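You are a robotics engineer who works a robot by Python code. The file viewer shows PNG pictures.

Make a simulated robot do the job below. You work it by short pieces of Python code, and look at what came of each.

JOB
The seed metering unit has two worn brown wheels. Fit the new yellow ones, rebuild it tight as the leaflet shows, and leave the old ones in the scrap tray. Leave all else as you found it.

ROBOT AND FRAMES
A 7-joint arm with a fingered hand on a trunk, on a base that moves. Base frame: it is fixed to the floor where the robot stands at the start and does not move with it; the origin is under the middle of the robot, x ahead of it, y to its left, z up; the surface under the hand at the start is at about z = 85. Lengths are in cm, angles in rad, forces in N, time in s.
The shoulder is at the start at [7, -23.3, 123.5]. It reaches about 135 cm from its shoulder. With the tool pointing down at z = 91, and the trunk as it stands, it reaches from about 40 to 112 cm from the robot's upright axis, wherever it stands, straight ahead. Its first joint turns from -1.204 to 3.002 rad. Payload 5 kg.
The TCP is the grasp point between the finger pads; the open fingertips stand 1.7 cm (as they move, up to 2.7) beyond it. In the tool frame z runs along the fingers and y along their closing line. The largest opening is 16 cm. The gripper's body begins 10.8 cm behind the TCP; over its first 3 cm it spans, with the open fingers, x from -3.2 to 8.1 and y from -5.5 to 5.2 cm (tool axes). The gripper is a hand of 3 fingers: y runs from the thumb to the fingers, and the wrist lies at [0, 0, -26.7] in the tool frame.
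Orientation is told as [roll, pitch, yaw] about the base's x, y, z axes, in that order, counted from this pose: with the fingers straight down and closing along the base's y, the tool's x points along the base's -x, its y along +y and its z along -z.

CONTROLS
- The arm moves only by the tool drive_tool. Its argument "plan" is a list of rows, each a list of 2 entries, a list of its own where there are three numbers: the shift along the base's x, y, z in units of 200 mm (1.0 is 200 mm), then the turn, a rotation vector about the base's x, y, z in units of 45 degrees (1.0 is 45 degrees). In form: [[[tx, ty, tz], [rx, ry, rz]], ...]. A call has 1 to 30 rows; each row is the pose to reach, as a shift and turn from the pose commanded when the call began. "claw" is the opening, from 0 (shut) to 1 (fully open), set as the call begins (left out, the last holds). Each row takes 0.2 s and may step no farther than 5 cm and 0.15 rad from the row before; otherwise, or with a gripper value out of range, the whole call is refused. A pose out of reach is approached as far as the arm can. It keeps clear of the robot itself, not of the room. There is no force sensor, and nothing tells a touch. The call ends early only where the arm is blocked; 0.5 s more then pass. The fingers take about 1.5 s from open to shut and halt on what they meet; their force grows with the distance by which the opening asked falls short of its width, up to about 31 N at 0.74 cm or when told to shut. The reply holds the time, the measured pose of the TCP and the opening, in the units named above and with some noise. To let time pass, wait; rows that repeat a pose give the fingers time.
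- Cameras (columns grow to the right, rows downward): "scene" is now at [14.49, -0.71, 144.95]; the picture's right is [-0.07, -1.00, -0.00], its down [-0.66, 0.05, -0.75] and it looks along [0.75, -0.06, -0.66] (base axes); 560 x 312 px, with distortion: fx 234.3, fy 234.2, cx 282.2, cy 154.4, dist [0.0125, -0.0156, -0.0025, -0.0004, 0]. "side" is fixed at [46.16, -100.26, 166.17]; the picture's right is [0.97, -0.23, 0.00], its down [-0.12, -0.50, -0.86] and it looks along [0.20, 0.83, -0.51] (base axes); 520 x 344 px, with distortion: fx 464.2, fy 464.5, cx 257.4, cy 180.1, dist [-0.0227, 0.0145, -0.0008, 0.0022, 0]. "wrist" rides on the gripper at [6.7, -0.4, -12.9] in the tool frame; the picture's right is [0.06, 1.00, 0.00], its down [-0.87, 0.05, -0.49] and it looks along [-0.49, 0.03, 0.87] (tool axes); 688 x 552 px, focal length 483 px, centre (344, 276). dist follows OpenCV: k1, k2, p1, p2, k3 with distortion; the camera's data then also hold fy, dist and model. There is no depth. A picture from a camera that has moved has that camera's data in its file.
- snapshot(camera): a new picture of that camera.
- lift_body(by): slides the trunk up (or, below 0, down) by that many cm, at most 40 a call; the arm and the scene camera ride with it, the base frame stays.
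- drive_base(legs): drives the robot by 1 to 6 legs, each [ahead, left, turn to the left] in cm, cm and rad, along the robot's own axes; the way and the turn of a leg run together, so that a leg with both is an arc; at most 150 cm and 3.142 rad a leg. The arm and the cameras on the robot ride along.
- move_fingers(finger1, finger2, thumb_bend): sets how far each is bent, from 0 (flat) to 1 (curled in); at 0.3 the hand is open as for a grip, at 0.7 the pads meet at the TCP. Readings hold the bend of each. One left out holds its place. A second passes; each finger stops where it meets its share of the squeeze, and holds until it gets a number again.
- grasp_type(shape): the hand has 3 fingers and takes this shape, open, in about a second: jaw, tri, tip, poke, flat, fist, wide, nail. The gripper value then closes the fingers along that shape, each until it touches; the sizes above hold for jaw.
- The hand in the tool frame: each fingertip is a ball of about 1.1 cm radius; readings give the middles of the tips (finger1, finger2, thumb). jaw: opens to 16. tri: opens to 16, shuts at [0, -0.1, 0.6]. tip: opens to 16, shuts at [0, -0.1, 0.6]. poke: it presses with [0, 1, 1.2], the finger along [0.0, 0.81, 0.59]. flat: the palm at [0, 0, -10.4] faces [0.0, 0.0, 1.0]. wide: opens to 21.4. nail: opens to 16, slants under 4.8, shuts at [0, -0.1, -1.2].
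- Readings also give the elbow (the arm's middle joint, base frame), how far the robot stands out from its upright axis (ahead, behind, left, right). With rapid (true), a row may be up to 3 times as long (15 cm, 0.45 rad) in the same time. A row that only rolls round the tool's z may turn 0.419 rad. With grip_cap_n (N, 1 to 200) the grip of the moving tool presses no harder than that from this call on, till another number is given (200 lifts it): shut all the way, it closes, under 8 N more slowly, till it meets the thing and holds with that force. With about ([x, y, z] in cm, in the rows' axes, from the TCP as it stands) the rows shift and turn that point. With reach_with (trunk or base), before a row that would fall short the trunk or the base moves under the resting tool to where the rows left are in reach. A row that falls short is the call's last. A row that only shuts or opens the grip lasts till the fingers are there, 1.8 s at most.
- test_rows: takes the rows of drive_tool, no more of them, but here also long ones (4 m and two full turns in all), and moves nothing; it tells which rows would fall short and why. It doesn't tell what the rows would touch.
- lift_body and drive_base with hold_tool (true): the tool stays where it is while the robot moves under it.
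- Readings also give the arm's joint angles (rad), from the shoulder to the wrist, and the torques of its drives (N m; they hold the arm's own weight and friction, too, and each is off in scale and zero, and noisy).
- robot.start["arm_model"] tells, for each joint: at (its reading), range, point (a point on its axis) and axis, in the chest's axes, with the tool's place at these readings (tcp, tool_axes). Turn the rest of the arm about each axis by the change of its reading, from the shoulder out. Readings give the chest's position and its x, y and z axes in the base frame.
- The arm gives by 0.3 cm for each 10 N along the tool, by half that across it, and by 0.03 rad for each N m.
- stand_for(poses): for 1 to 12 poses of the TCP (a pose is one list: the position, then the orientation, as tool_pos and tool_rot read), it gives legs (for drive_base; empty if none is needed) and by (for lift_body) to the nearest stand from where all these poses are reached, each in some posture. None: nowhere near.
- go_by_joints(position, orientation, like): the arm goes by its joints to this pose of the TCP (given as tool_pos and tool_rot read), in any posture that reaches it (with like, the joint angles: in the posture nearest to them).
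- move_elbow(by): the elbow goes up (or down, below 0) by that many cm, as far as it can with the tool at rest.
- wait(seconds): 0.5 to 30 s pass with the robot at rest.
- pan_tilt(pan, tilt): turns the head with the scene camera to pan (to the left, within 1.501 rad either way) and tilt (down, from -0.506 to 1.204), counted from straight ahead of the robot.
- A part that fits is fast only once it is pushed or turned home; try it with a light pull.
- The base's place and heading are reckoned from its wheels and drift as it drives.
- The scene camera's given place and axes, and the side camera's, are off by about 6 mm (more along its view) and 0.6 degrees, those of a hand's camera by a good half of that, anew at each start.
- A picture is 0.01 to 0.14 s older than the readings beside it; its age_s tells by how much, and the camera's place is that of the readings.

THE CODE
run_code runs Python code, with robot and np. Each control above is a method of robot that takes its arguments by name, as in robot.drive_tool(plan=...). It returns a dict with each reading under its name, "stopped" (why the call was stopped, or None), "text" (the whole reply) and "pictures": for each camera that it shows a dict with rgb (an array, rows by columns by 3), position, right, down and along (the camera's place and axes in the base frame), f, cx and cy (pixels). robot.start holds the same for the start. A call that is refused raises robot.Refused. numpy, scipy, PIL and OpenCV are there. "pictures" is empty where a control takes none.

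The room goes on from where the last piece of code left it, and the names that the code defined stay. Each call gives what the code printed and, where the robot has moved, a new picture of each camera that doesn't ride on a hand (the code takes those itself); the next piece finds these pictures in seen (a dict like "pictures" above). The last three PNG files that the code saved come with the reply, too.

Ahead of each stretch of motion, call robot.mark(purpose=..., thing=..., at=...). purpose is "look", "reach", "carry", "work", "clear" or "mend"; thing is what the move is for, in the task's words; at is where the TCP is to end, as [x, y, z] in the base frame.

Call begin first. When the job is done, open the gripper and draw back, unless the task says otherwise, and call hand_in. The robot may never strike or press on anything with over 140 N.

Request:
begin()

```text
The code runs in /workdir/runs/start0.
time: 0.0
tool_pos: [62.71, 29.79, 113.99]
tool_rot: [0.001, 0.0, 0.001]
width: 16.02
shape: jaw
bend: [0.3, 0.3, 0.3]
fingertips: [[1.49, 8.99, 0.71], [-1.49, 8.99, 0.75], [0.11, -9.22, 0.55]]
joint angles: [2.1, -0.119, -1.642, 1.518, -1.461, 0.529, 1.646]
joint torques: [45.05, 14.79, 16.42, -10.52, -0.03, 0.04, -0.93]
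elbow: [55.08, -13.18, 151.32]
trunk travel left (down, up): [-62.5, 31.5]
robot x, y, heading: [-0.07, -0.05, -0.0]
stands out: [68.1, 28.0, 40.0, 31.0]
chest position: [0.67, 0.11, 123.44]
chest axes: [[1.0, 0.0, -0.0045], [0.0, 1.0, 0.0004], [0.0045, -0.0004, 1.0]]
head pan, tilt: [-0.073, 0.719]
at 0 s; pictures: scene, side
```

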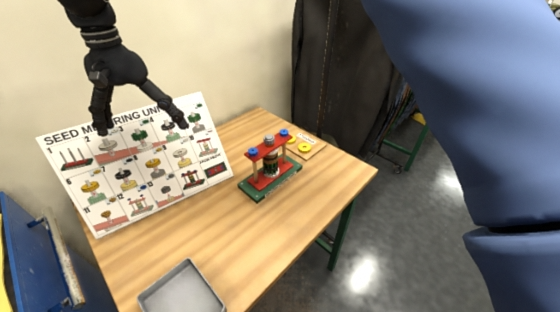

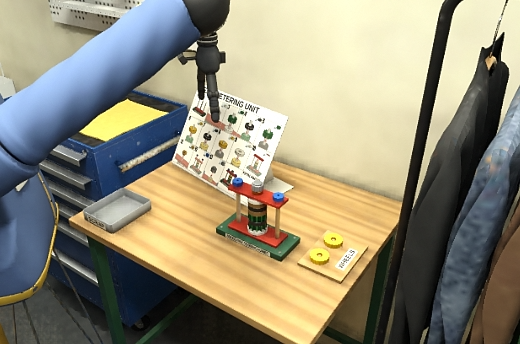

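```python
from PIL import Image
import cv2, json
print(robot.start.keys())
for k,v in robot.start.items():
    if k not in('pictures',): print(k, v if k!='text' else '')
def save(img,name,s=1,box=None):
    im=Image.fromarray(img)
    if box: im=im.crop(box)
    if s!=1: im=im.resize((int(im.width*s),int(im.height*s)),Image.LANCZOS)
    im.save(name)
P={}
for c in['scene','side','wrist']:
    r=robot.snapshot(camera=c)
    P[c]=r['pictures'][c]
    print(c,{k:v for k,v in P[c].items() if k!='rgb'})
save(P['wrist']['rgb'],'w.png',1.5)
save(P['scene']['rgb'],'sc.png',4,(20,70,400,312))
save(P['side']['rgb'],'si.png',4,(60,80,400,344))
```

```text
dict_keys(['stopped', 'text', 'time', 'tool_pos', 'tool_rot', 'width', 'shape', 'bend', 'fingertips', 'joint angles', 'joint torques', 'elbow', 'trunk travel left (down, up)', 'robot x, y, heading', 'stands out', 'chest position', 'chest axes', 'head pan, tilt', 'pictures', 'arm_model'])
stopped None
text 
time 0.0
tool_pos [62.71, 29.79, 113.99]
tool_rot [0.001, 0.0, 0.001]
width 16.02
shape jaw
bend [0.3, 0.3, 0.3]
fingertips [[1.49, 8.99, 0.71], [-1.49, 8.99, 0.75], [0.11, -9.22, 0.55]]
joint angles [2.1, -0.119, -1.642, 1.518, -1.461, 0.529, 1.646]
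joint torques [45.05, 14.79, 16.42, -10.52, -0.03, 0.04, -0.93]
elbow [55.08, -13.18, 151.32]
trunk travel left (down, up) [-62.5, 31.5]
robot x, y, heading [-0.07, -0.05, -0.0]
stands out [68.1, 28.0, 40.0, 31.0]
chest position [0.67, 0.11, 123.44]
chest axes [[1.0, 0.0, -0.0045], [0.0, 1.0, 0.0004], [0.0045, -0.0004, 1.0]]
head pan, tilt [-0.073, 0.719]
arm_model {'at': [2.10033, -0.11816, -1.64305, 1.51756, -1.46084, 0.52866, 1.64602], 'range': [[-1.15192, 2.96706], [-0.40143, 2.56563], [-2.56563, 2.56563], [0.03491, 2.51327], [-1.46608, 1.46608], [-2.00713, 2.00713], [-3.00197, 3.00197]], 'point': [[6.45, -14.48, 0.09], [6.45, -23.27, 0.09], [20.85, -21.28, 8.61], [54.21, -12.91, 28.02], [56.64, 29.56, 25.9], [61.44, 29.91, 17.8], [61.49, 29.91, 12.3]], 'axis': [[0.0, -1.0, 0.0004], [0.509, -0.0004, -0.8608], [0.8548, 0.1181, 0.5054], [-0.515, 0.0721, 0.8541], [0.857, 0.0653, 0.5112], [-0.0753, 0.9972, -0.0011], [0.008, -0.0005, -1.0]], 'slides': [False, False, False, False, False, False, False], 'tcp': [61.65, 29.9, -8.87], 'tool_axes': [[-1.0, -0.0001, -0.008], [-0.0001, 1.0, -0.0005], [0.008, -0.0005, -1.0]]}
scene {'position': array([ 14.49,  -0.71, 144.95]), 'right': array([-7.370e-02, -9.973e-01, -1.000e-04]), 'down': array([-0.66  ,  0.0488, -0.7497]), 'along': array([ 0.7477, -0.0552, -0.6618]), 'f': 234.3, 'cx': 282.2, 'cy': 154.4, 'fy': 234.2, 'dist': array([ 0.0125, -0.0156, -0.0025, -0.0004,  0.    ]), 'model': 'radial', 'age_s': 0.034}
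side {'position': array([  46.16, -100.26,  166.17]), 'right': array([ 0.972, -0.235,  0.   ]), 'down': array([-0.121 , -0.5003, -0.8573]), 'along': array([ 0.2015,  0.8333, -0.5148]), 'f': 464.2, 'cx': 257.4, 'cy': 180.1, 'fy': 464.5, 'dist': array([-0.0227,  0.0145, -0.0008,  0.0022,  0.    ]), 'model': 'radial', 'age_s': 0.069}
wrist {'position': array([ 56.03,  29.39, 126.91]), 'right': array([-6.37e-02,  9.98e-01, -1.00e-04]), 'down': array([0.8698, 0.0555, 0.4904]), 'along': array([ 0.4894,  0.0312, -0.8715]), 'f': 482.8, 'cx': 344.0, 'cy': 276.0, 'age_s': 0.048}
at 0 s; pictures: w.png, sc.png, si.png
```

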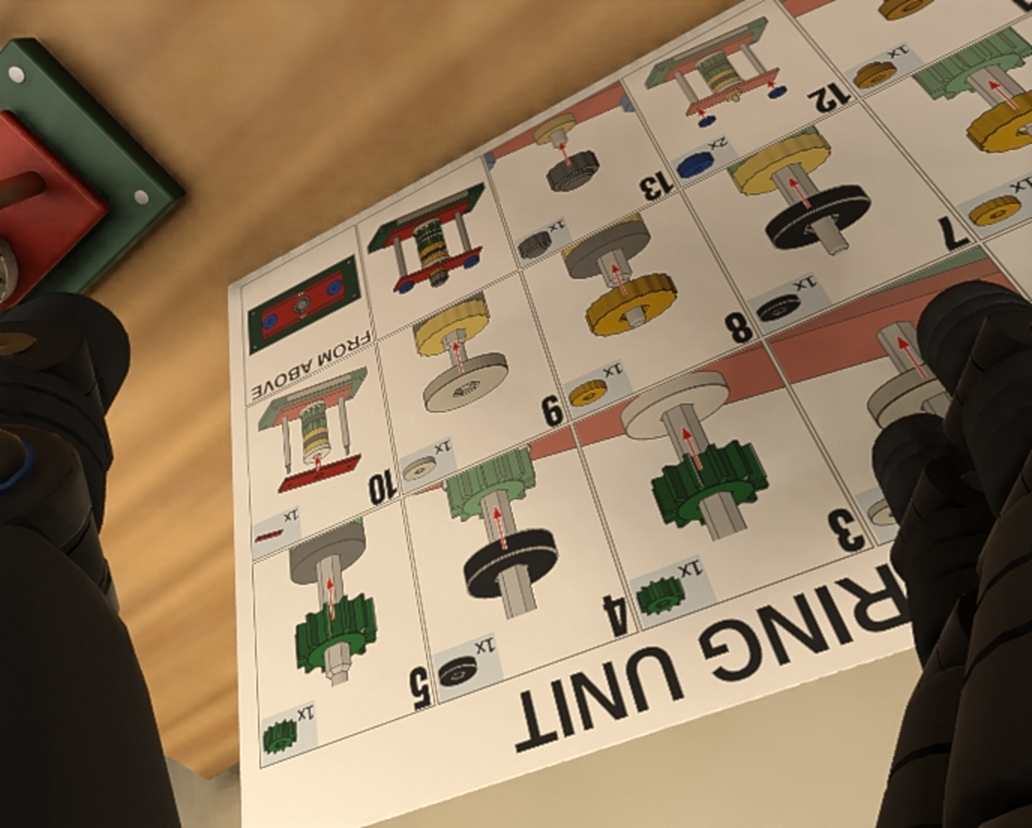

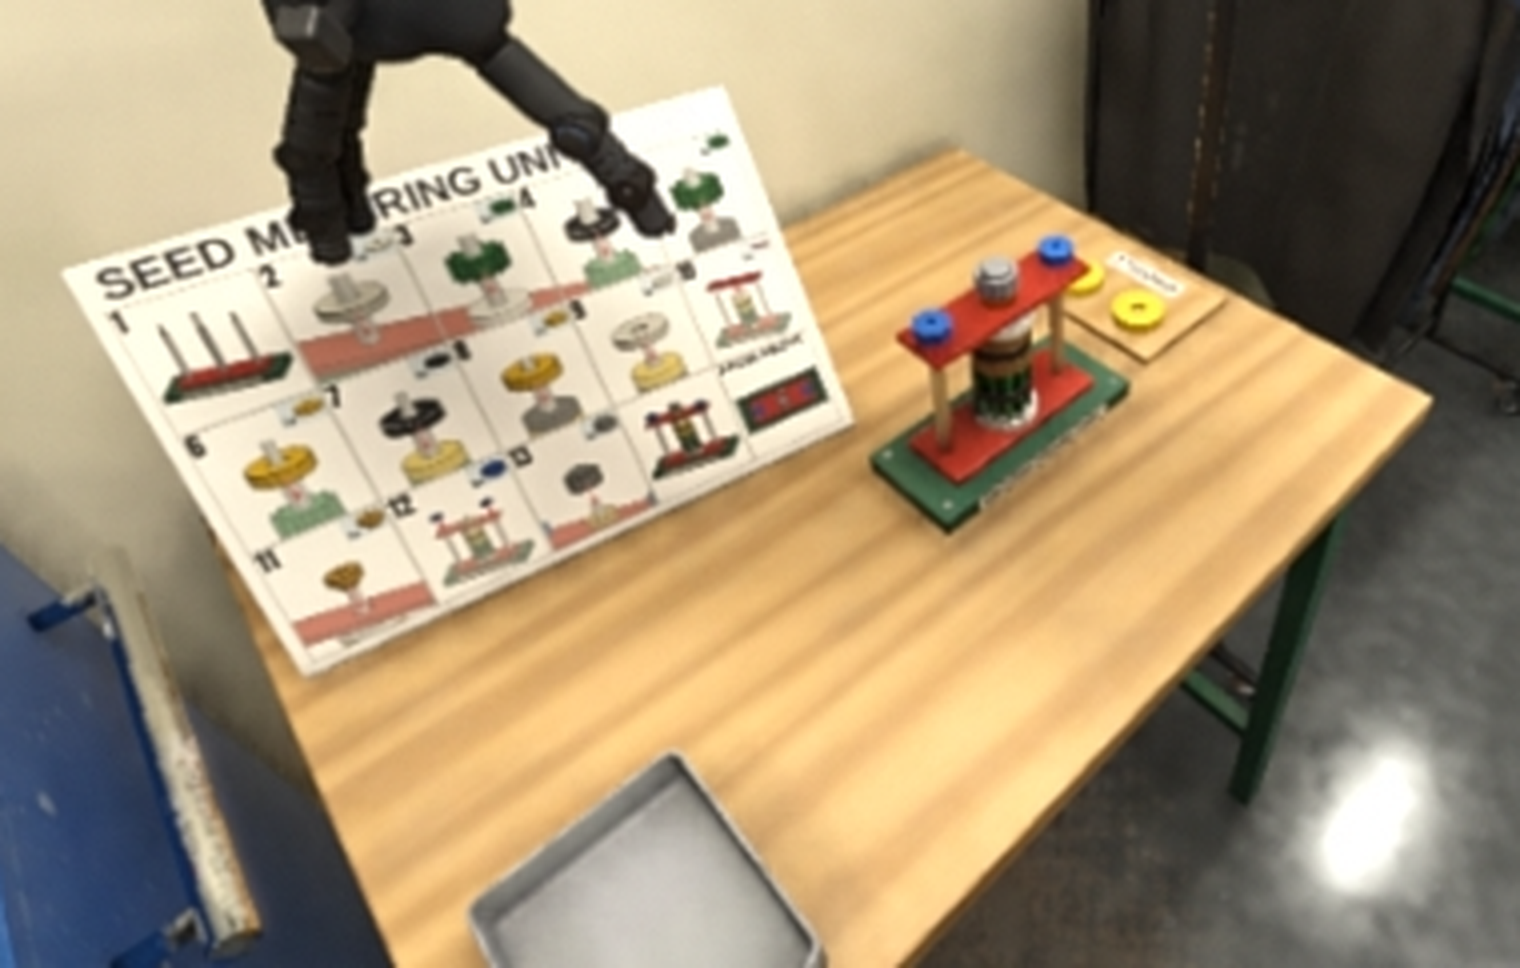

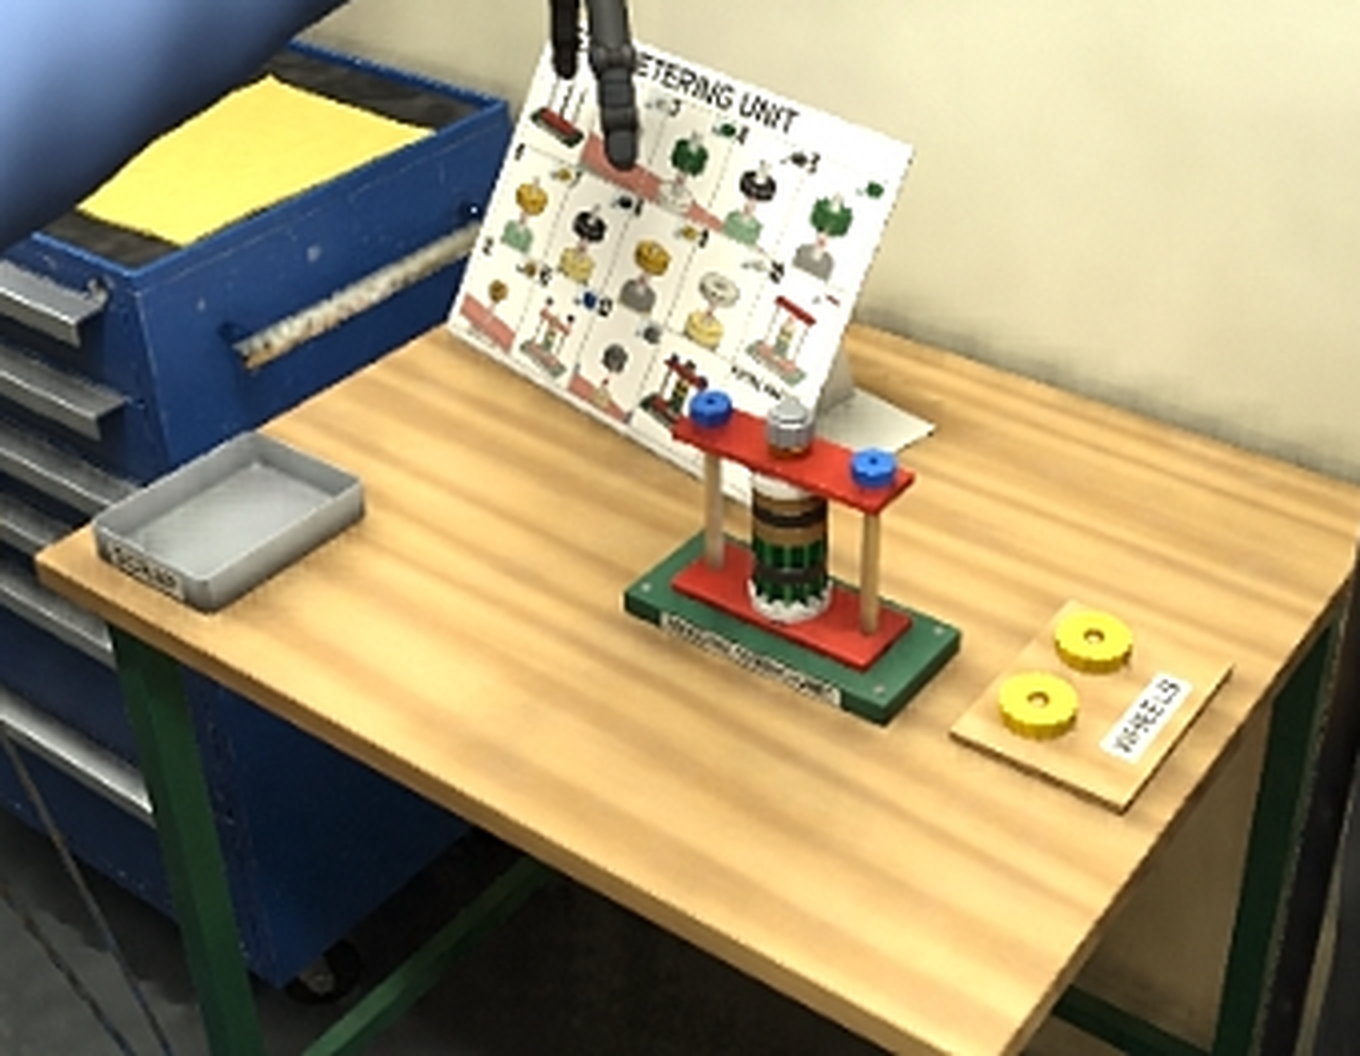

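```python
def snap(c,n=1):
    acc=0
    for i in range(n):
        p=robot.snapshot(camera=c)['pictures'][c]
        acc=acc+p['rgb'].astype(float)
    p=dict(p); p['rgb']=np.clip(acc/n+0.5,0,255).astype(np.uint8)
    return p
W0=snap('wrist',6); S0=snap('scene',8); D0=snap('side',8)
# rectify leaflet
img=W0['rgb']
im=Image.fromarray(img).rotate(180)
im.crop((0,230,360,552)).resize((1440,1288),Image.LANCZOS).save('a.png')
im.crop((250,150,560,470)).resize((1240,1280),Image.LANCZOS).save('b.png')
save(D0['rgb'],'c.png',10,(210,168,310,268))
```

```text
at 0 s; pictures: a.png, b.png, c.png
```

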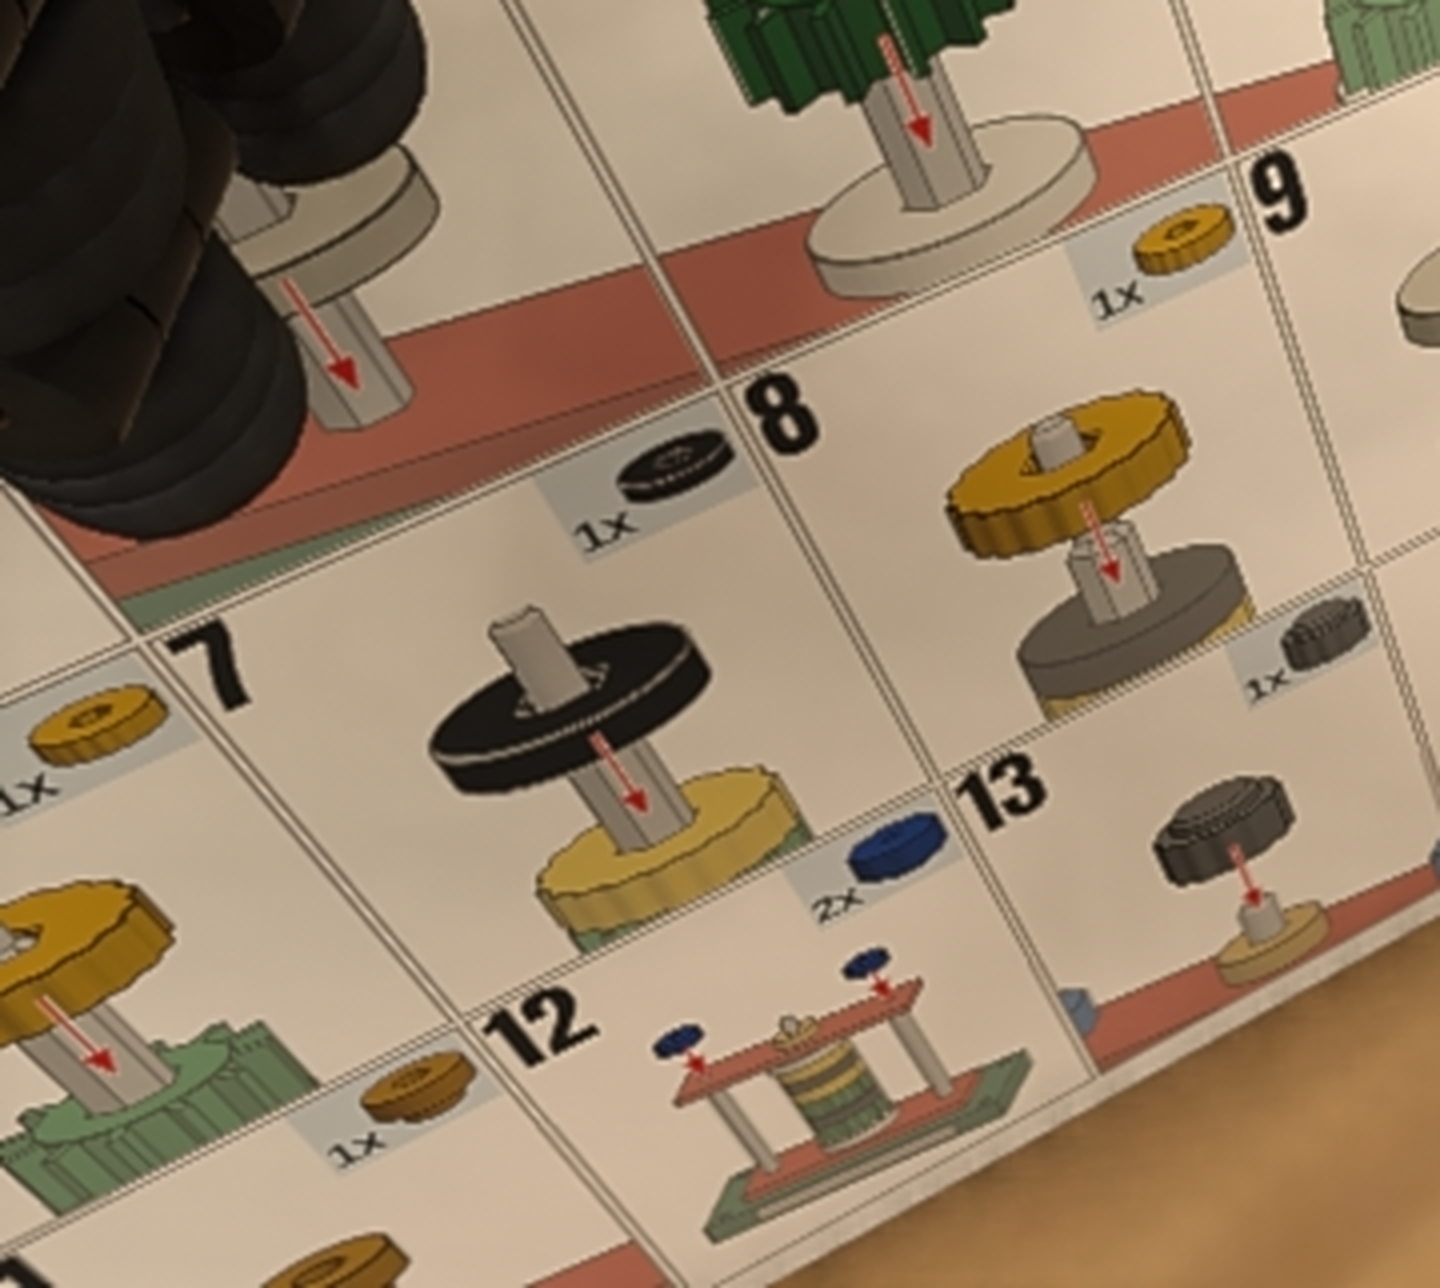

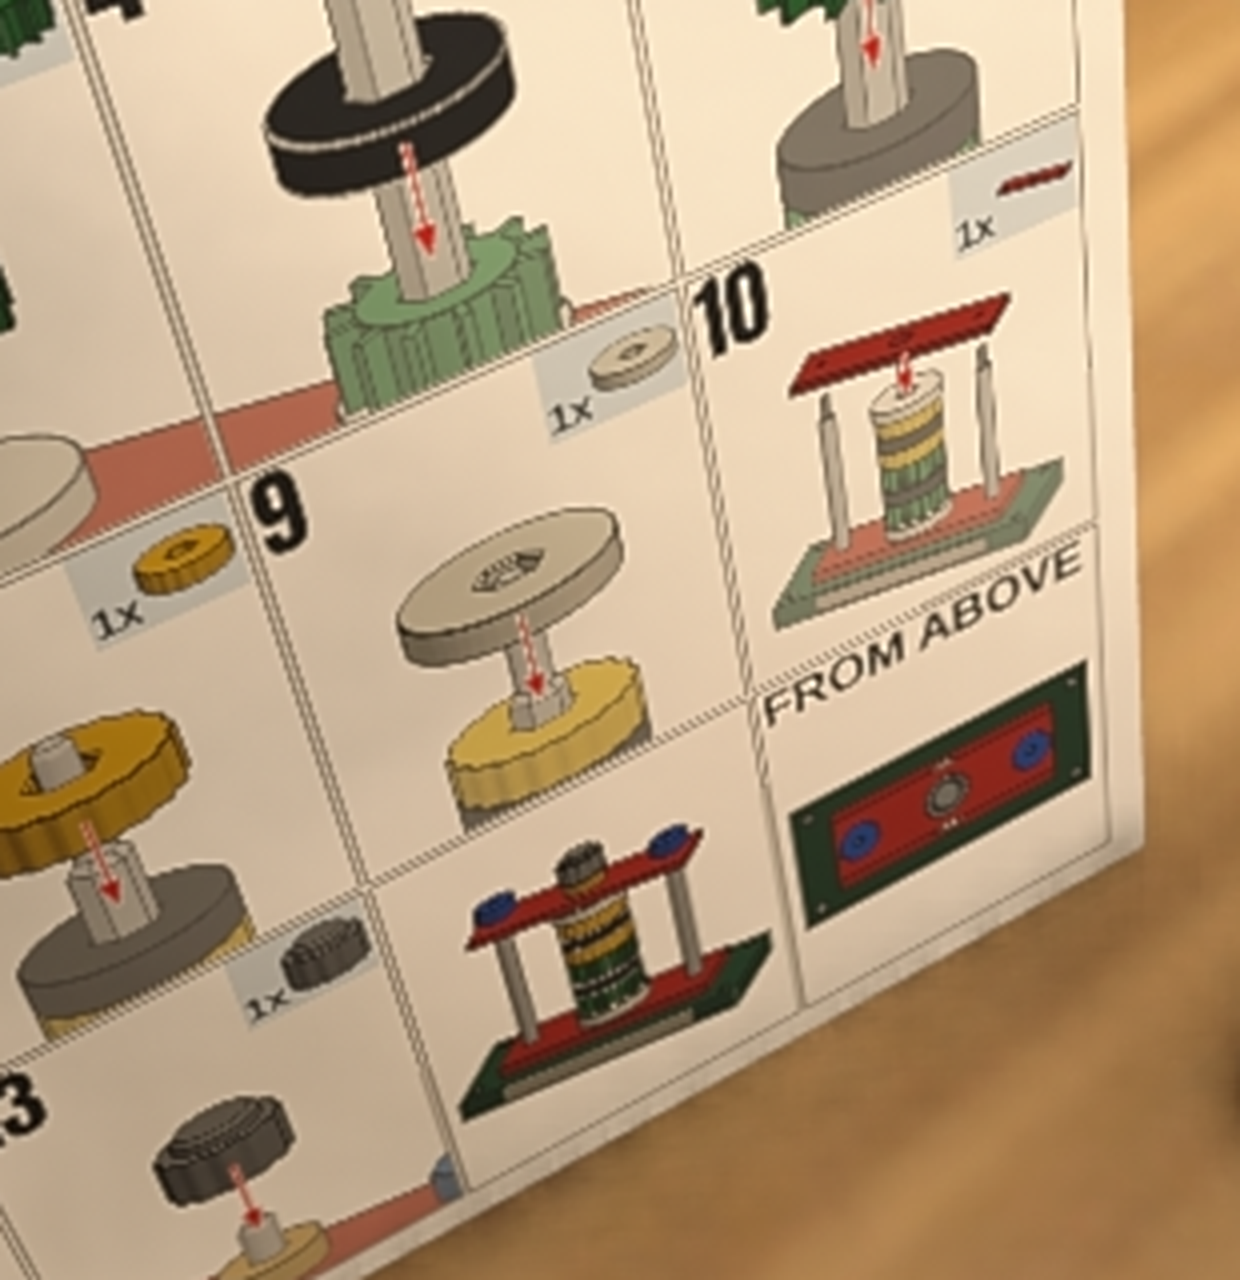

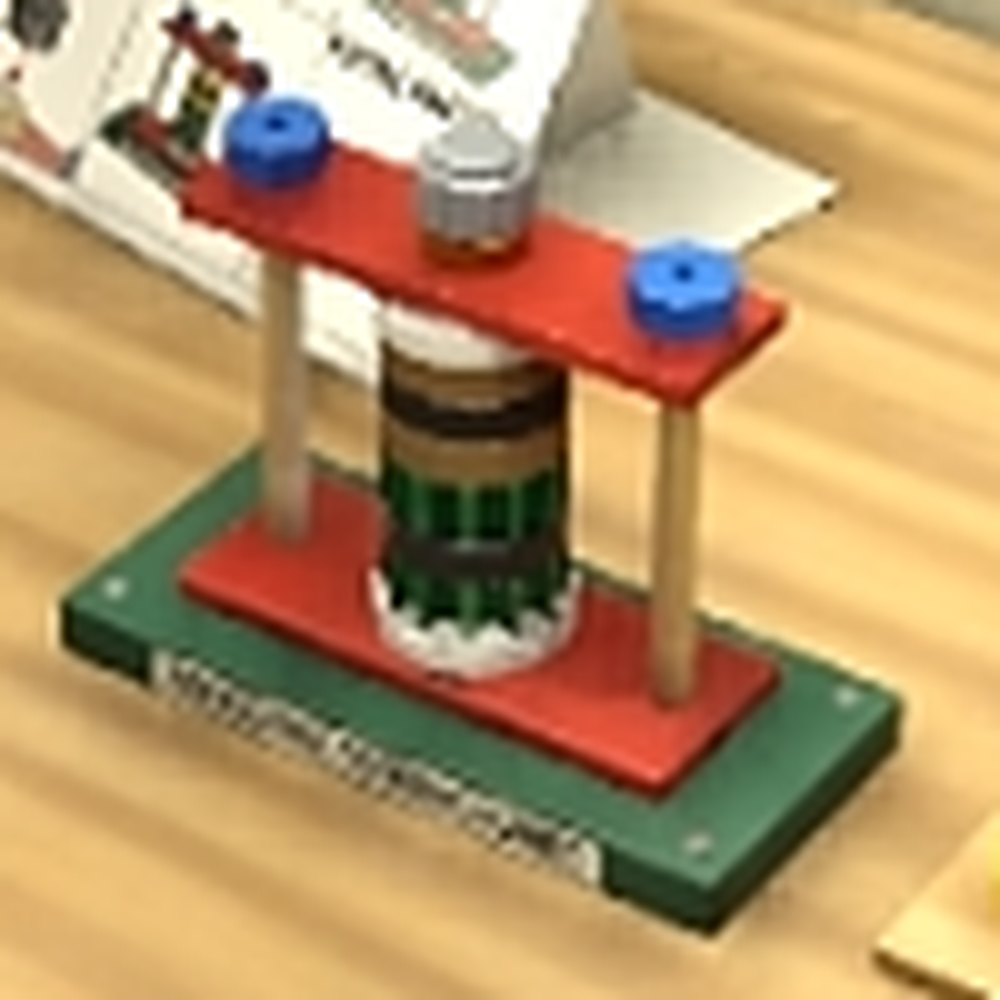

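```python
def Kof(p): return np.array([[p['f'],0,p['cx']],[0,p.get('fy',p['f']),p['cy']],[0,0,1.]])
def Rof(p):
    R=np.array([p['right'],p['down'],p['along']],float)
    u,s,vt=np.linalg.svd(R); return u@vt
def ray(p,uv):
    d=np.array(p.get('dist',np.zeros(5)),float)
    x=cv2.undistortPoints(np.array(uv,float).reshape(1,1,2),Kof(p),d).ravel()
    v=Rof(p).T@np.array([x[0],x[1],1]); return np.array(p['position'],float),v/np.linalg.norm(v)
def proj(p,X):
    X=np.atleast_2d(np.array(X,float))
    Y=(X-np.array(p['position']))@Rof(p).T
    d=np.array(p.get('dist',np.zeros(5)),float)
    return cv2.projectPoints(Y,np.zeros(3),np.zeros(3),Kof(p),d)[0].reshape(-1,2)
def onz(p,uv,z):
    o,v=ray(p,uv); return o+v*(z-o[2])/v[2]
def tri(obs):
    A=np.zeros((3,3));b=np.zeros(3);rs=[]
    for p,uv in obs:
        o,v=ray(p,uv);M=np.eye(3)-np.outer(v,v);A+=M;b+=M@o;rs.append((o,M))
    X=np.linalg.solve(A,b)
    return X,[round(float(np.linalg.norm(M@(X-o))),2) for o,M in rs]
np.set_printoptions(precision=2,suppress=True,linewidth=160)
def zoom(p,box,s,name,grid=10,pts=None,gamma=1.0):
    from PIL import ImageDraw
    rgb=p['rgb'] if isinstance(p,dict) else p
    if gamma!=1: rgb=(255*(rgb/255.)**gamma).astype(np.uint8)
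    im=Image.fromarray(rgb).crop(box); im=im.resize((int(im.width*s),int(im.height*s)),Image.BICUBIC)
    d=ImageDraw.Draw(im)
    if grid:
        for x in range(-(-box[0]//grid)*grid,box[2],grid):
            X=(x-box[0]+.5)*s; d.line([(X,0),(X,8)],fill=(255,0,255)); d.text((X+2,8),str(x),fill=(255,0,255))
        for y in range(-(-box[1]//grid)*grid,box[3],grid):
            Y=(y-box[1]+.5)*s; d.line([(0,Y),(8,Y)],fill=(255,0,255)); d.text((10,Y-5),str(y),fill=(255,0,255))
    if pts is not None:
        for q in np.atleast_2d(pts):
            X=(q[0]-box[0]+.5)*s;Y=(q[1]-box[1]+.5)*s
            d.ellipse([X-1.5,Y-1.5,X+1.5,Y+1.5],fill=(0,255,255))
    im.save(name)
zoom(S0,(230,120,340,210),11,'a.png')
zoom(D0,(290,220,380,290),12,'b.png')
```

```text
at 0 s; pictures: a.png, b.png
```

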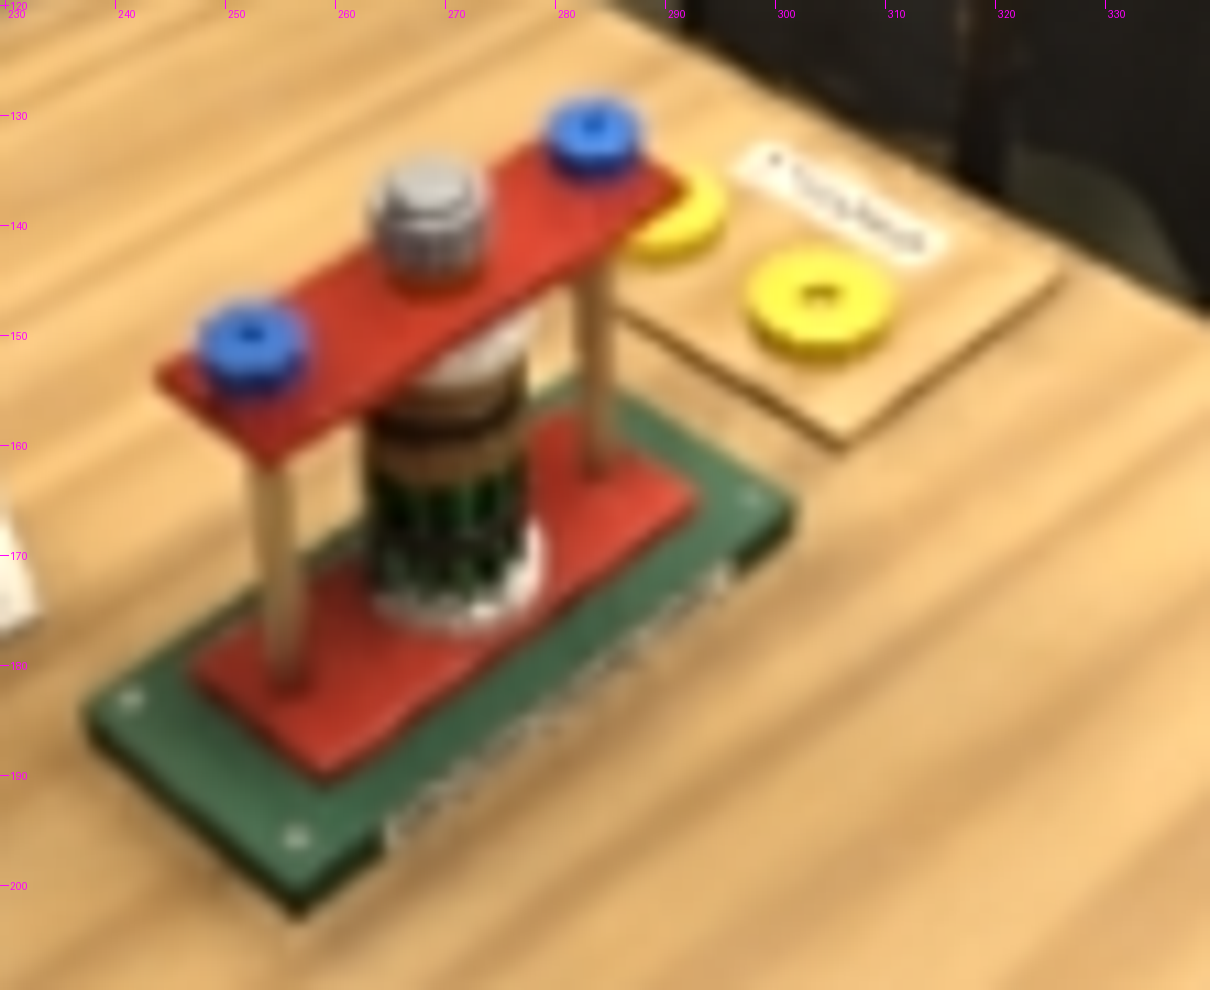

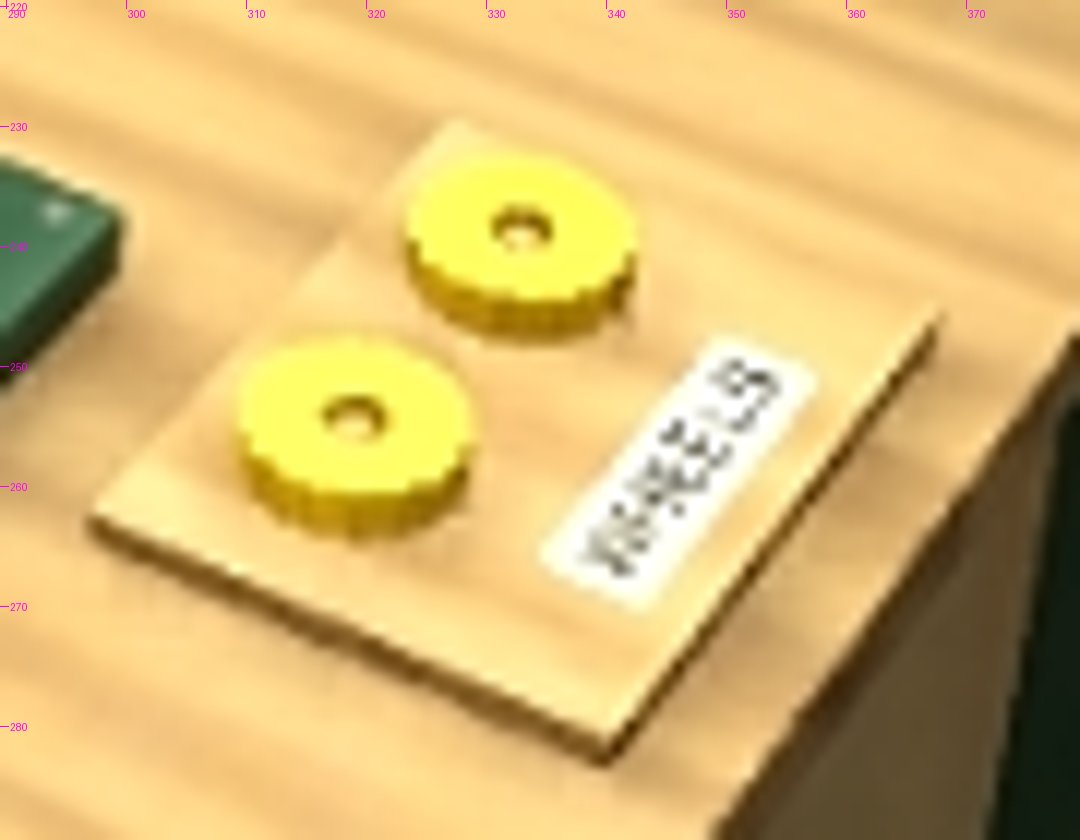

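```python
def sA(x,y): return (230+x/11-.5,120+y/11-.5)
def dC(x,y): return (210+x/10-.5,168+y/10-.5)
def dB(x,y): return (290+x/12-.5,220+y/12-.5)
pairs={'nutL':(sA(251,334),dC(277,124)),'nutR':(sA(594,124),dC(684,273)),'cap':(sA(432,184),dC(475,147)),
'scrFL':(sA(296,838),dC(116,588)),'scrFR':(sA(751,497),dC(697,843)),
'y1':(sA(820,294),dB(355,417)),'plFL':(sA(268,455),dC(184,196)),'plFR':(sA(686,188),dC(692,388)),
'board':(sA(838,440),dB(88,517)),'board2':(sA(1065,272),dB(604,748)),'botFL':(sA(326,775),dC(180,575)),'botFR':(sA(700,497),dC(655,785)),
'baseFL':(sA(296,895),dC(60,605)),'baseFR':(sA(795,508),dC(712,897))}
for k,(a,b) in pairs.items(): print(k,*tri([(S0,a),(D0,b)]))
print('y2',onz(D0,dB(522,228),86.5),onz(D0,dB(355,417),86.5))
def s4(x,y): return (20+x/4-.5,70+y/4-.5)
def d4(x,y): return (60+x/4-.5,80+y/4-.5)
for k,a in dict(far=(958,148),right=(1432,398),front=(900,965),left=(390,965),left2=(215,535),leafL=(305,675),leafR=(853,425)).items(): print(k,onz(S0,s4(*a),85))
for k,a in dict(cornerFL=(37,557),leafL=(448,328),foot=(935,428),tr1=(208,610),tr2=(363,515),tr3=(98,560)).items(): print(k,onz(D0,d4(*a),85))
print('leaf top R',tri([(S0,s4(722,86)),(D0,d4(912,146))]))
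print('tray corner',tri([(S0,s4(672,752)),(D0,d4(252,433))]),tri([(S0,s4(822,950)),(D0,d4(362,480))]),tri([(S0,s4(672,752)),(D0,d4(362,480))]))
print('leafTL',onz(S0,s4(62,272),108))
```

```text
nutL [ 65.7    4.1  102.26] [0.3, 0.3]
nutR [ 74.29  -5.42 102.21] [0.29, 0.29]
cap [ 69.94  -0.71 103.7 ] [0.37, 0.37]
scrFL [60.71  3.94 87.96] [0.27, 0.27]
scrFR [ 73.53 -10.45  87.87] [0.29, 0.29]
y1 [ 83.19 -14.06  88.11] [0.27, 0.27]
plFL [ 63.02   3.78 100.54] [0.35, 0.35]
plFR [ 73.74  -7.99 100.35] [0.42, 0.42]
board [ 77.33 -13.95  86.49] [0.2, 0.2]
board2 [ 85.28 -23.36  86.72] [0.17, 0.17]
botFL [62.37  3.07 88.69] [0.32, 0.32]
botFR [72.88 -8.72 88.59] [0.27, 0.27]
baseFL [59.07  3.97 87.59] [0.32, 0.32]
baseFR [ 73.53 -11.9   87.26] [0.29, 0.29]
y2 [90.25 -6.58 86.5 ] [ 84.21 -11.98  86.5 ]
far [119.31   3.23  85.  ]
right [ 71.69 -39.4   85.  ]
front [30.86  6.39 85.  ]
left [32.75 34.44 85.  ]
left2 [63.8  61.08 85.  ]
leafL [51.07 47.95 85.  ]
leafR [72.21 12.4  85.  ]
cornerFL [17.63 22.54 85.  ]
leafL [50.57 51.29 85.  ]
foot [88.53 24.33 85.  ]
tr1 [30.35 12.84 85.  ]
tr2 [41.74 22.49 85.  ]
tr3 [22.14 21.08 85.  ]
leaf top R (array([ 84.1 ,  19.91, 111.89]), [0.56, 0.56])
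tray corner (array([36.18, 15.99, 98.23]), [1.19, 1.19]) (array([36.36, 11.22, 92.37]), [6.51, 6.51]) (array([41.91, 20.03, 89.56]), [0.26, 0.26])
leafTL [ 67.34  59.79 108.  ]
at 0 s; pictures: none, as the robot has not moved
```

```python
from scipy.spatial.transform import Rotation as Rot
import pickle
CMD={'p':np.array([62.71,29.79,113.99]),'R':Rot.identity(),'yaw':0.0}
LOG=[]
def show(r,full=False):
    print('t',r['time'],'pos',r['tool_pos'],'rot',r['tool_rot'],'w',r['width'],'stop',r['stopped'],'| cmd',CMD['p'],round(CMD['yaw'],3))
    print('   tips',r['fingertips'],'q',r['joint angles'])
    if full: print('   tq',r['joint torques'],'chest',r['chest position'],'elbow',r['elbow'])
def rows_for(way,step=4.0,astep=0.14,ease=True):
    # way: list of (x,y,z,yaw); straight pieces, evenly cut
    rows=[];p=CMD['p'].copy();y=CMD['yaw']
    for w in way:
        q=np.array(w[:3],float);yy=w[3]
        st=w[4] if len(w)>4 else step
        d=np.linalg.norm(q-p)
        a=0.40 if d<1e-6 else astep
        n=max(1,int(np.ceil(max(d/st,abs(yy-y)/a)-1e-9)))
        for i in range(1,n+1): rows.append((p+(q-p)*i/n,y+(yy-y)*i/n))
        p=q;y=yy
    return rows
def plan_of(rows):
    out=[]
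    for p,y in rows:
        dy=y-CMD['yaw']
        out.append([list(map(float,(p-CMD['p'])/20)),[0.,0.,float(dy/(np.pi/4))]])
    return out
def run_rows(rows,claw=None,quiet=False,**kw):
    global LAST
    while rows:
        part,rows=rows[:30],rows[30:]
        a=dict(plan=plan_of(part),**kw)
        if claw is not None: a['claw']=float(claw)
        r=robot.drive_tool(**a); LAST=r
        CMD['p']=part[-1][0].copy();CMD['yaw']=part[-1][1]
        if r['stopped']:
            print('STOPPED',r['text']);break
    if not quiet: show(r)
    return r
def go(way,claw=None,step=4.0,astep=0.14,**kw):
    return run_rows(rows_for(way,step,astep),claw,**kw)
def test(way):
    rows=[(np.array(w[:3],float),w[3]) for w in way]
    print(robot.test_rows(plan=plan_of(rows))['text'])
V={}
def wsnap(name,n=4):
    acc=0;ps=[];rs=[]
    for i in range(n):
        r=robot.snapshot(camera='wrist');p=r['pictures']['wrist'];acc=acc+p['rgb'].astype(float);ps.append(p);rs.append(r)
    p=dict(p);p['rgb']=np.clip(acc/n+.5,0,255).astype(np.uint8)
    for k in('position','right','down','along'): p[k]=np.mean([q[k] for q in ps],0)
    p['cmd']=(CMD['p'].copy(),CMD['yaw'])
    if 'tool_pos' in rs[0]:
        p['tp']=np.mean([q['tool_pos'] for q in rs],0);p['tr']=np.array([q['tool_rot'] for q in rs])
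    V[name]=p;return p
print(robot.snapshot(camera='wrist')['text'])
test([(66,10,116,-0.4),(70,-0.7,110,-0.84),(70,-0.7,103,-1.5),(70,-0.7,103,0),(70,-0.7,103,2),(70,-0.7,103,4)])
robot.mark(purpose='reach',thing='grey cap',at=[70,-0.7,103])
r=go([(66.5,8,114,-0.6)],claw=0.45)
p=wsnap('a1');save(p['rgb'],'w.png',2)
```

```text
taken
every row is in reach
fingertips at the last pose, as now bent (base frame): [[77.6, -5.4, 102.4], [75.7, -7.7, 102.4], [62.9, 5.4, 102.6]]
t 2.5 pos [66.31, 8.18, 113.99] rot [0.001, 0.001, -0.6] w 7.17 stop None | cmd [ 66.5   8.  114. ] -0.6
   tips [[1.53, 4.65, 0.77], [-1.45, 4.62, 0.74], [0.06, -4.8, 0.53]] q [2.262, 0.22, -1.897, 1.829, -1.236, 0.606, 2.203]
at 2 s; pictures: scene, side, w.png
```

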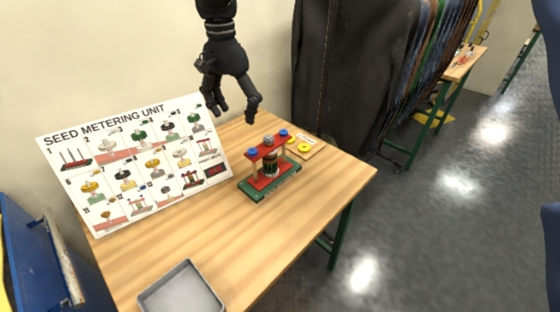

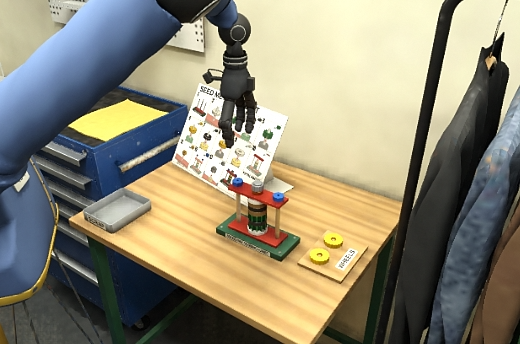

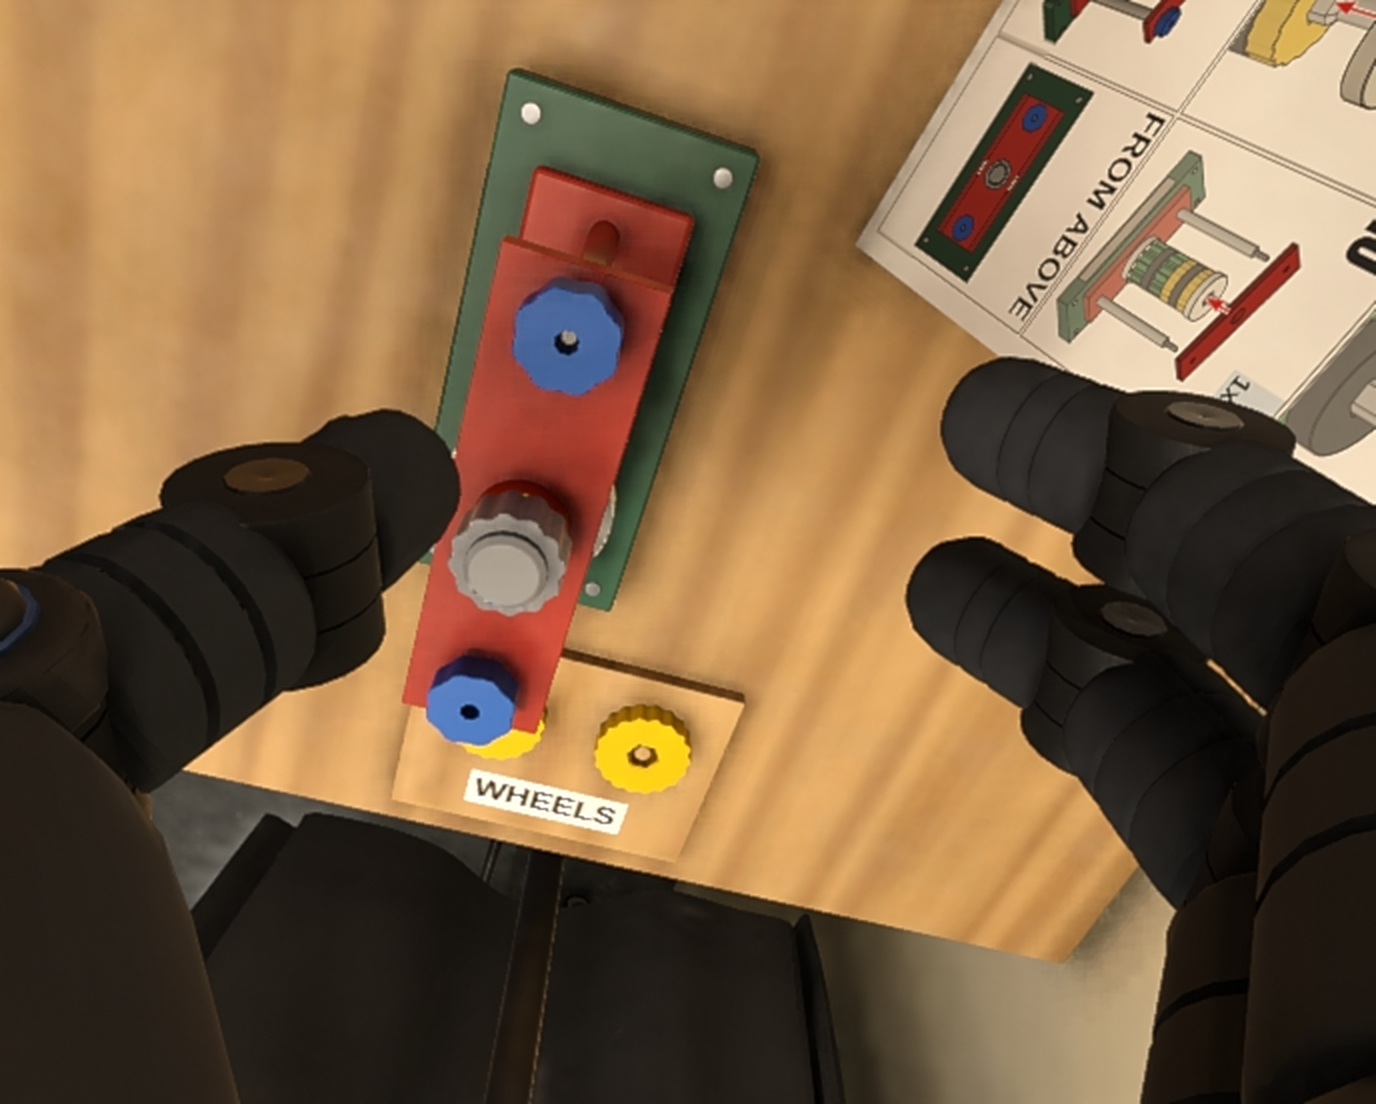

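```python
S1=snap('scene',12);D1=snap('side',12)
src=np.float32([s4(62,272),s4(722,86),s4(853,425),s4(305,675)])
H=cv2.getPerspectiveTransform(src,np.float32([[0,0],[1400,0],[1400,960],[0,960]]))
Image.fromarray(cv2.warpPerspective(S1['rgb'],H,(1400,960),flags=cv2.INTER_LANCZOS4)).save('a.png')
zoom(V['a1'],(195,110,345,390),5,'b.png',gamma=0.8)
zoom(V['a1'],(225,330,365,410),9,'c.png')
```

```text
at 2 s; pictures: a.png, b.png, c.png
```

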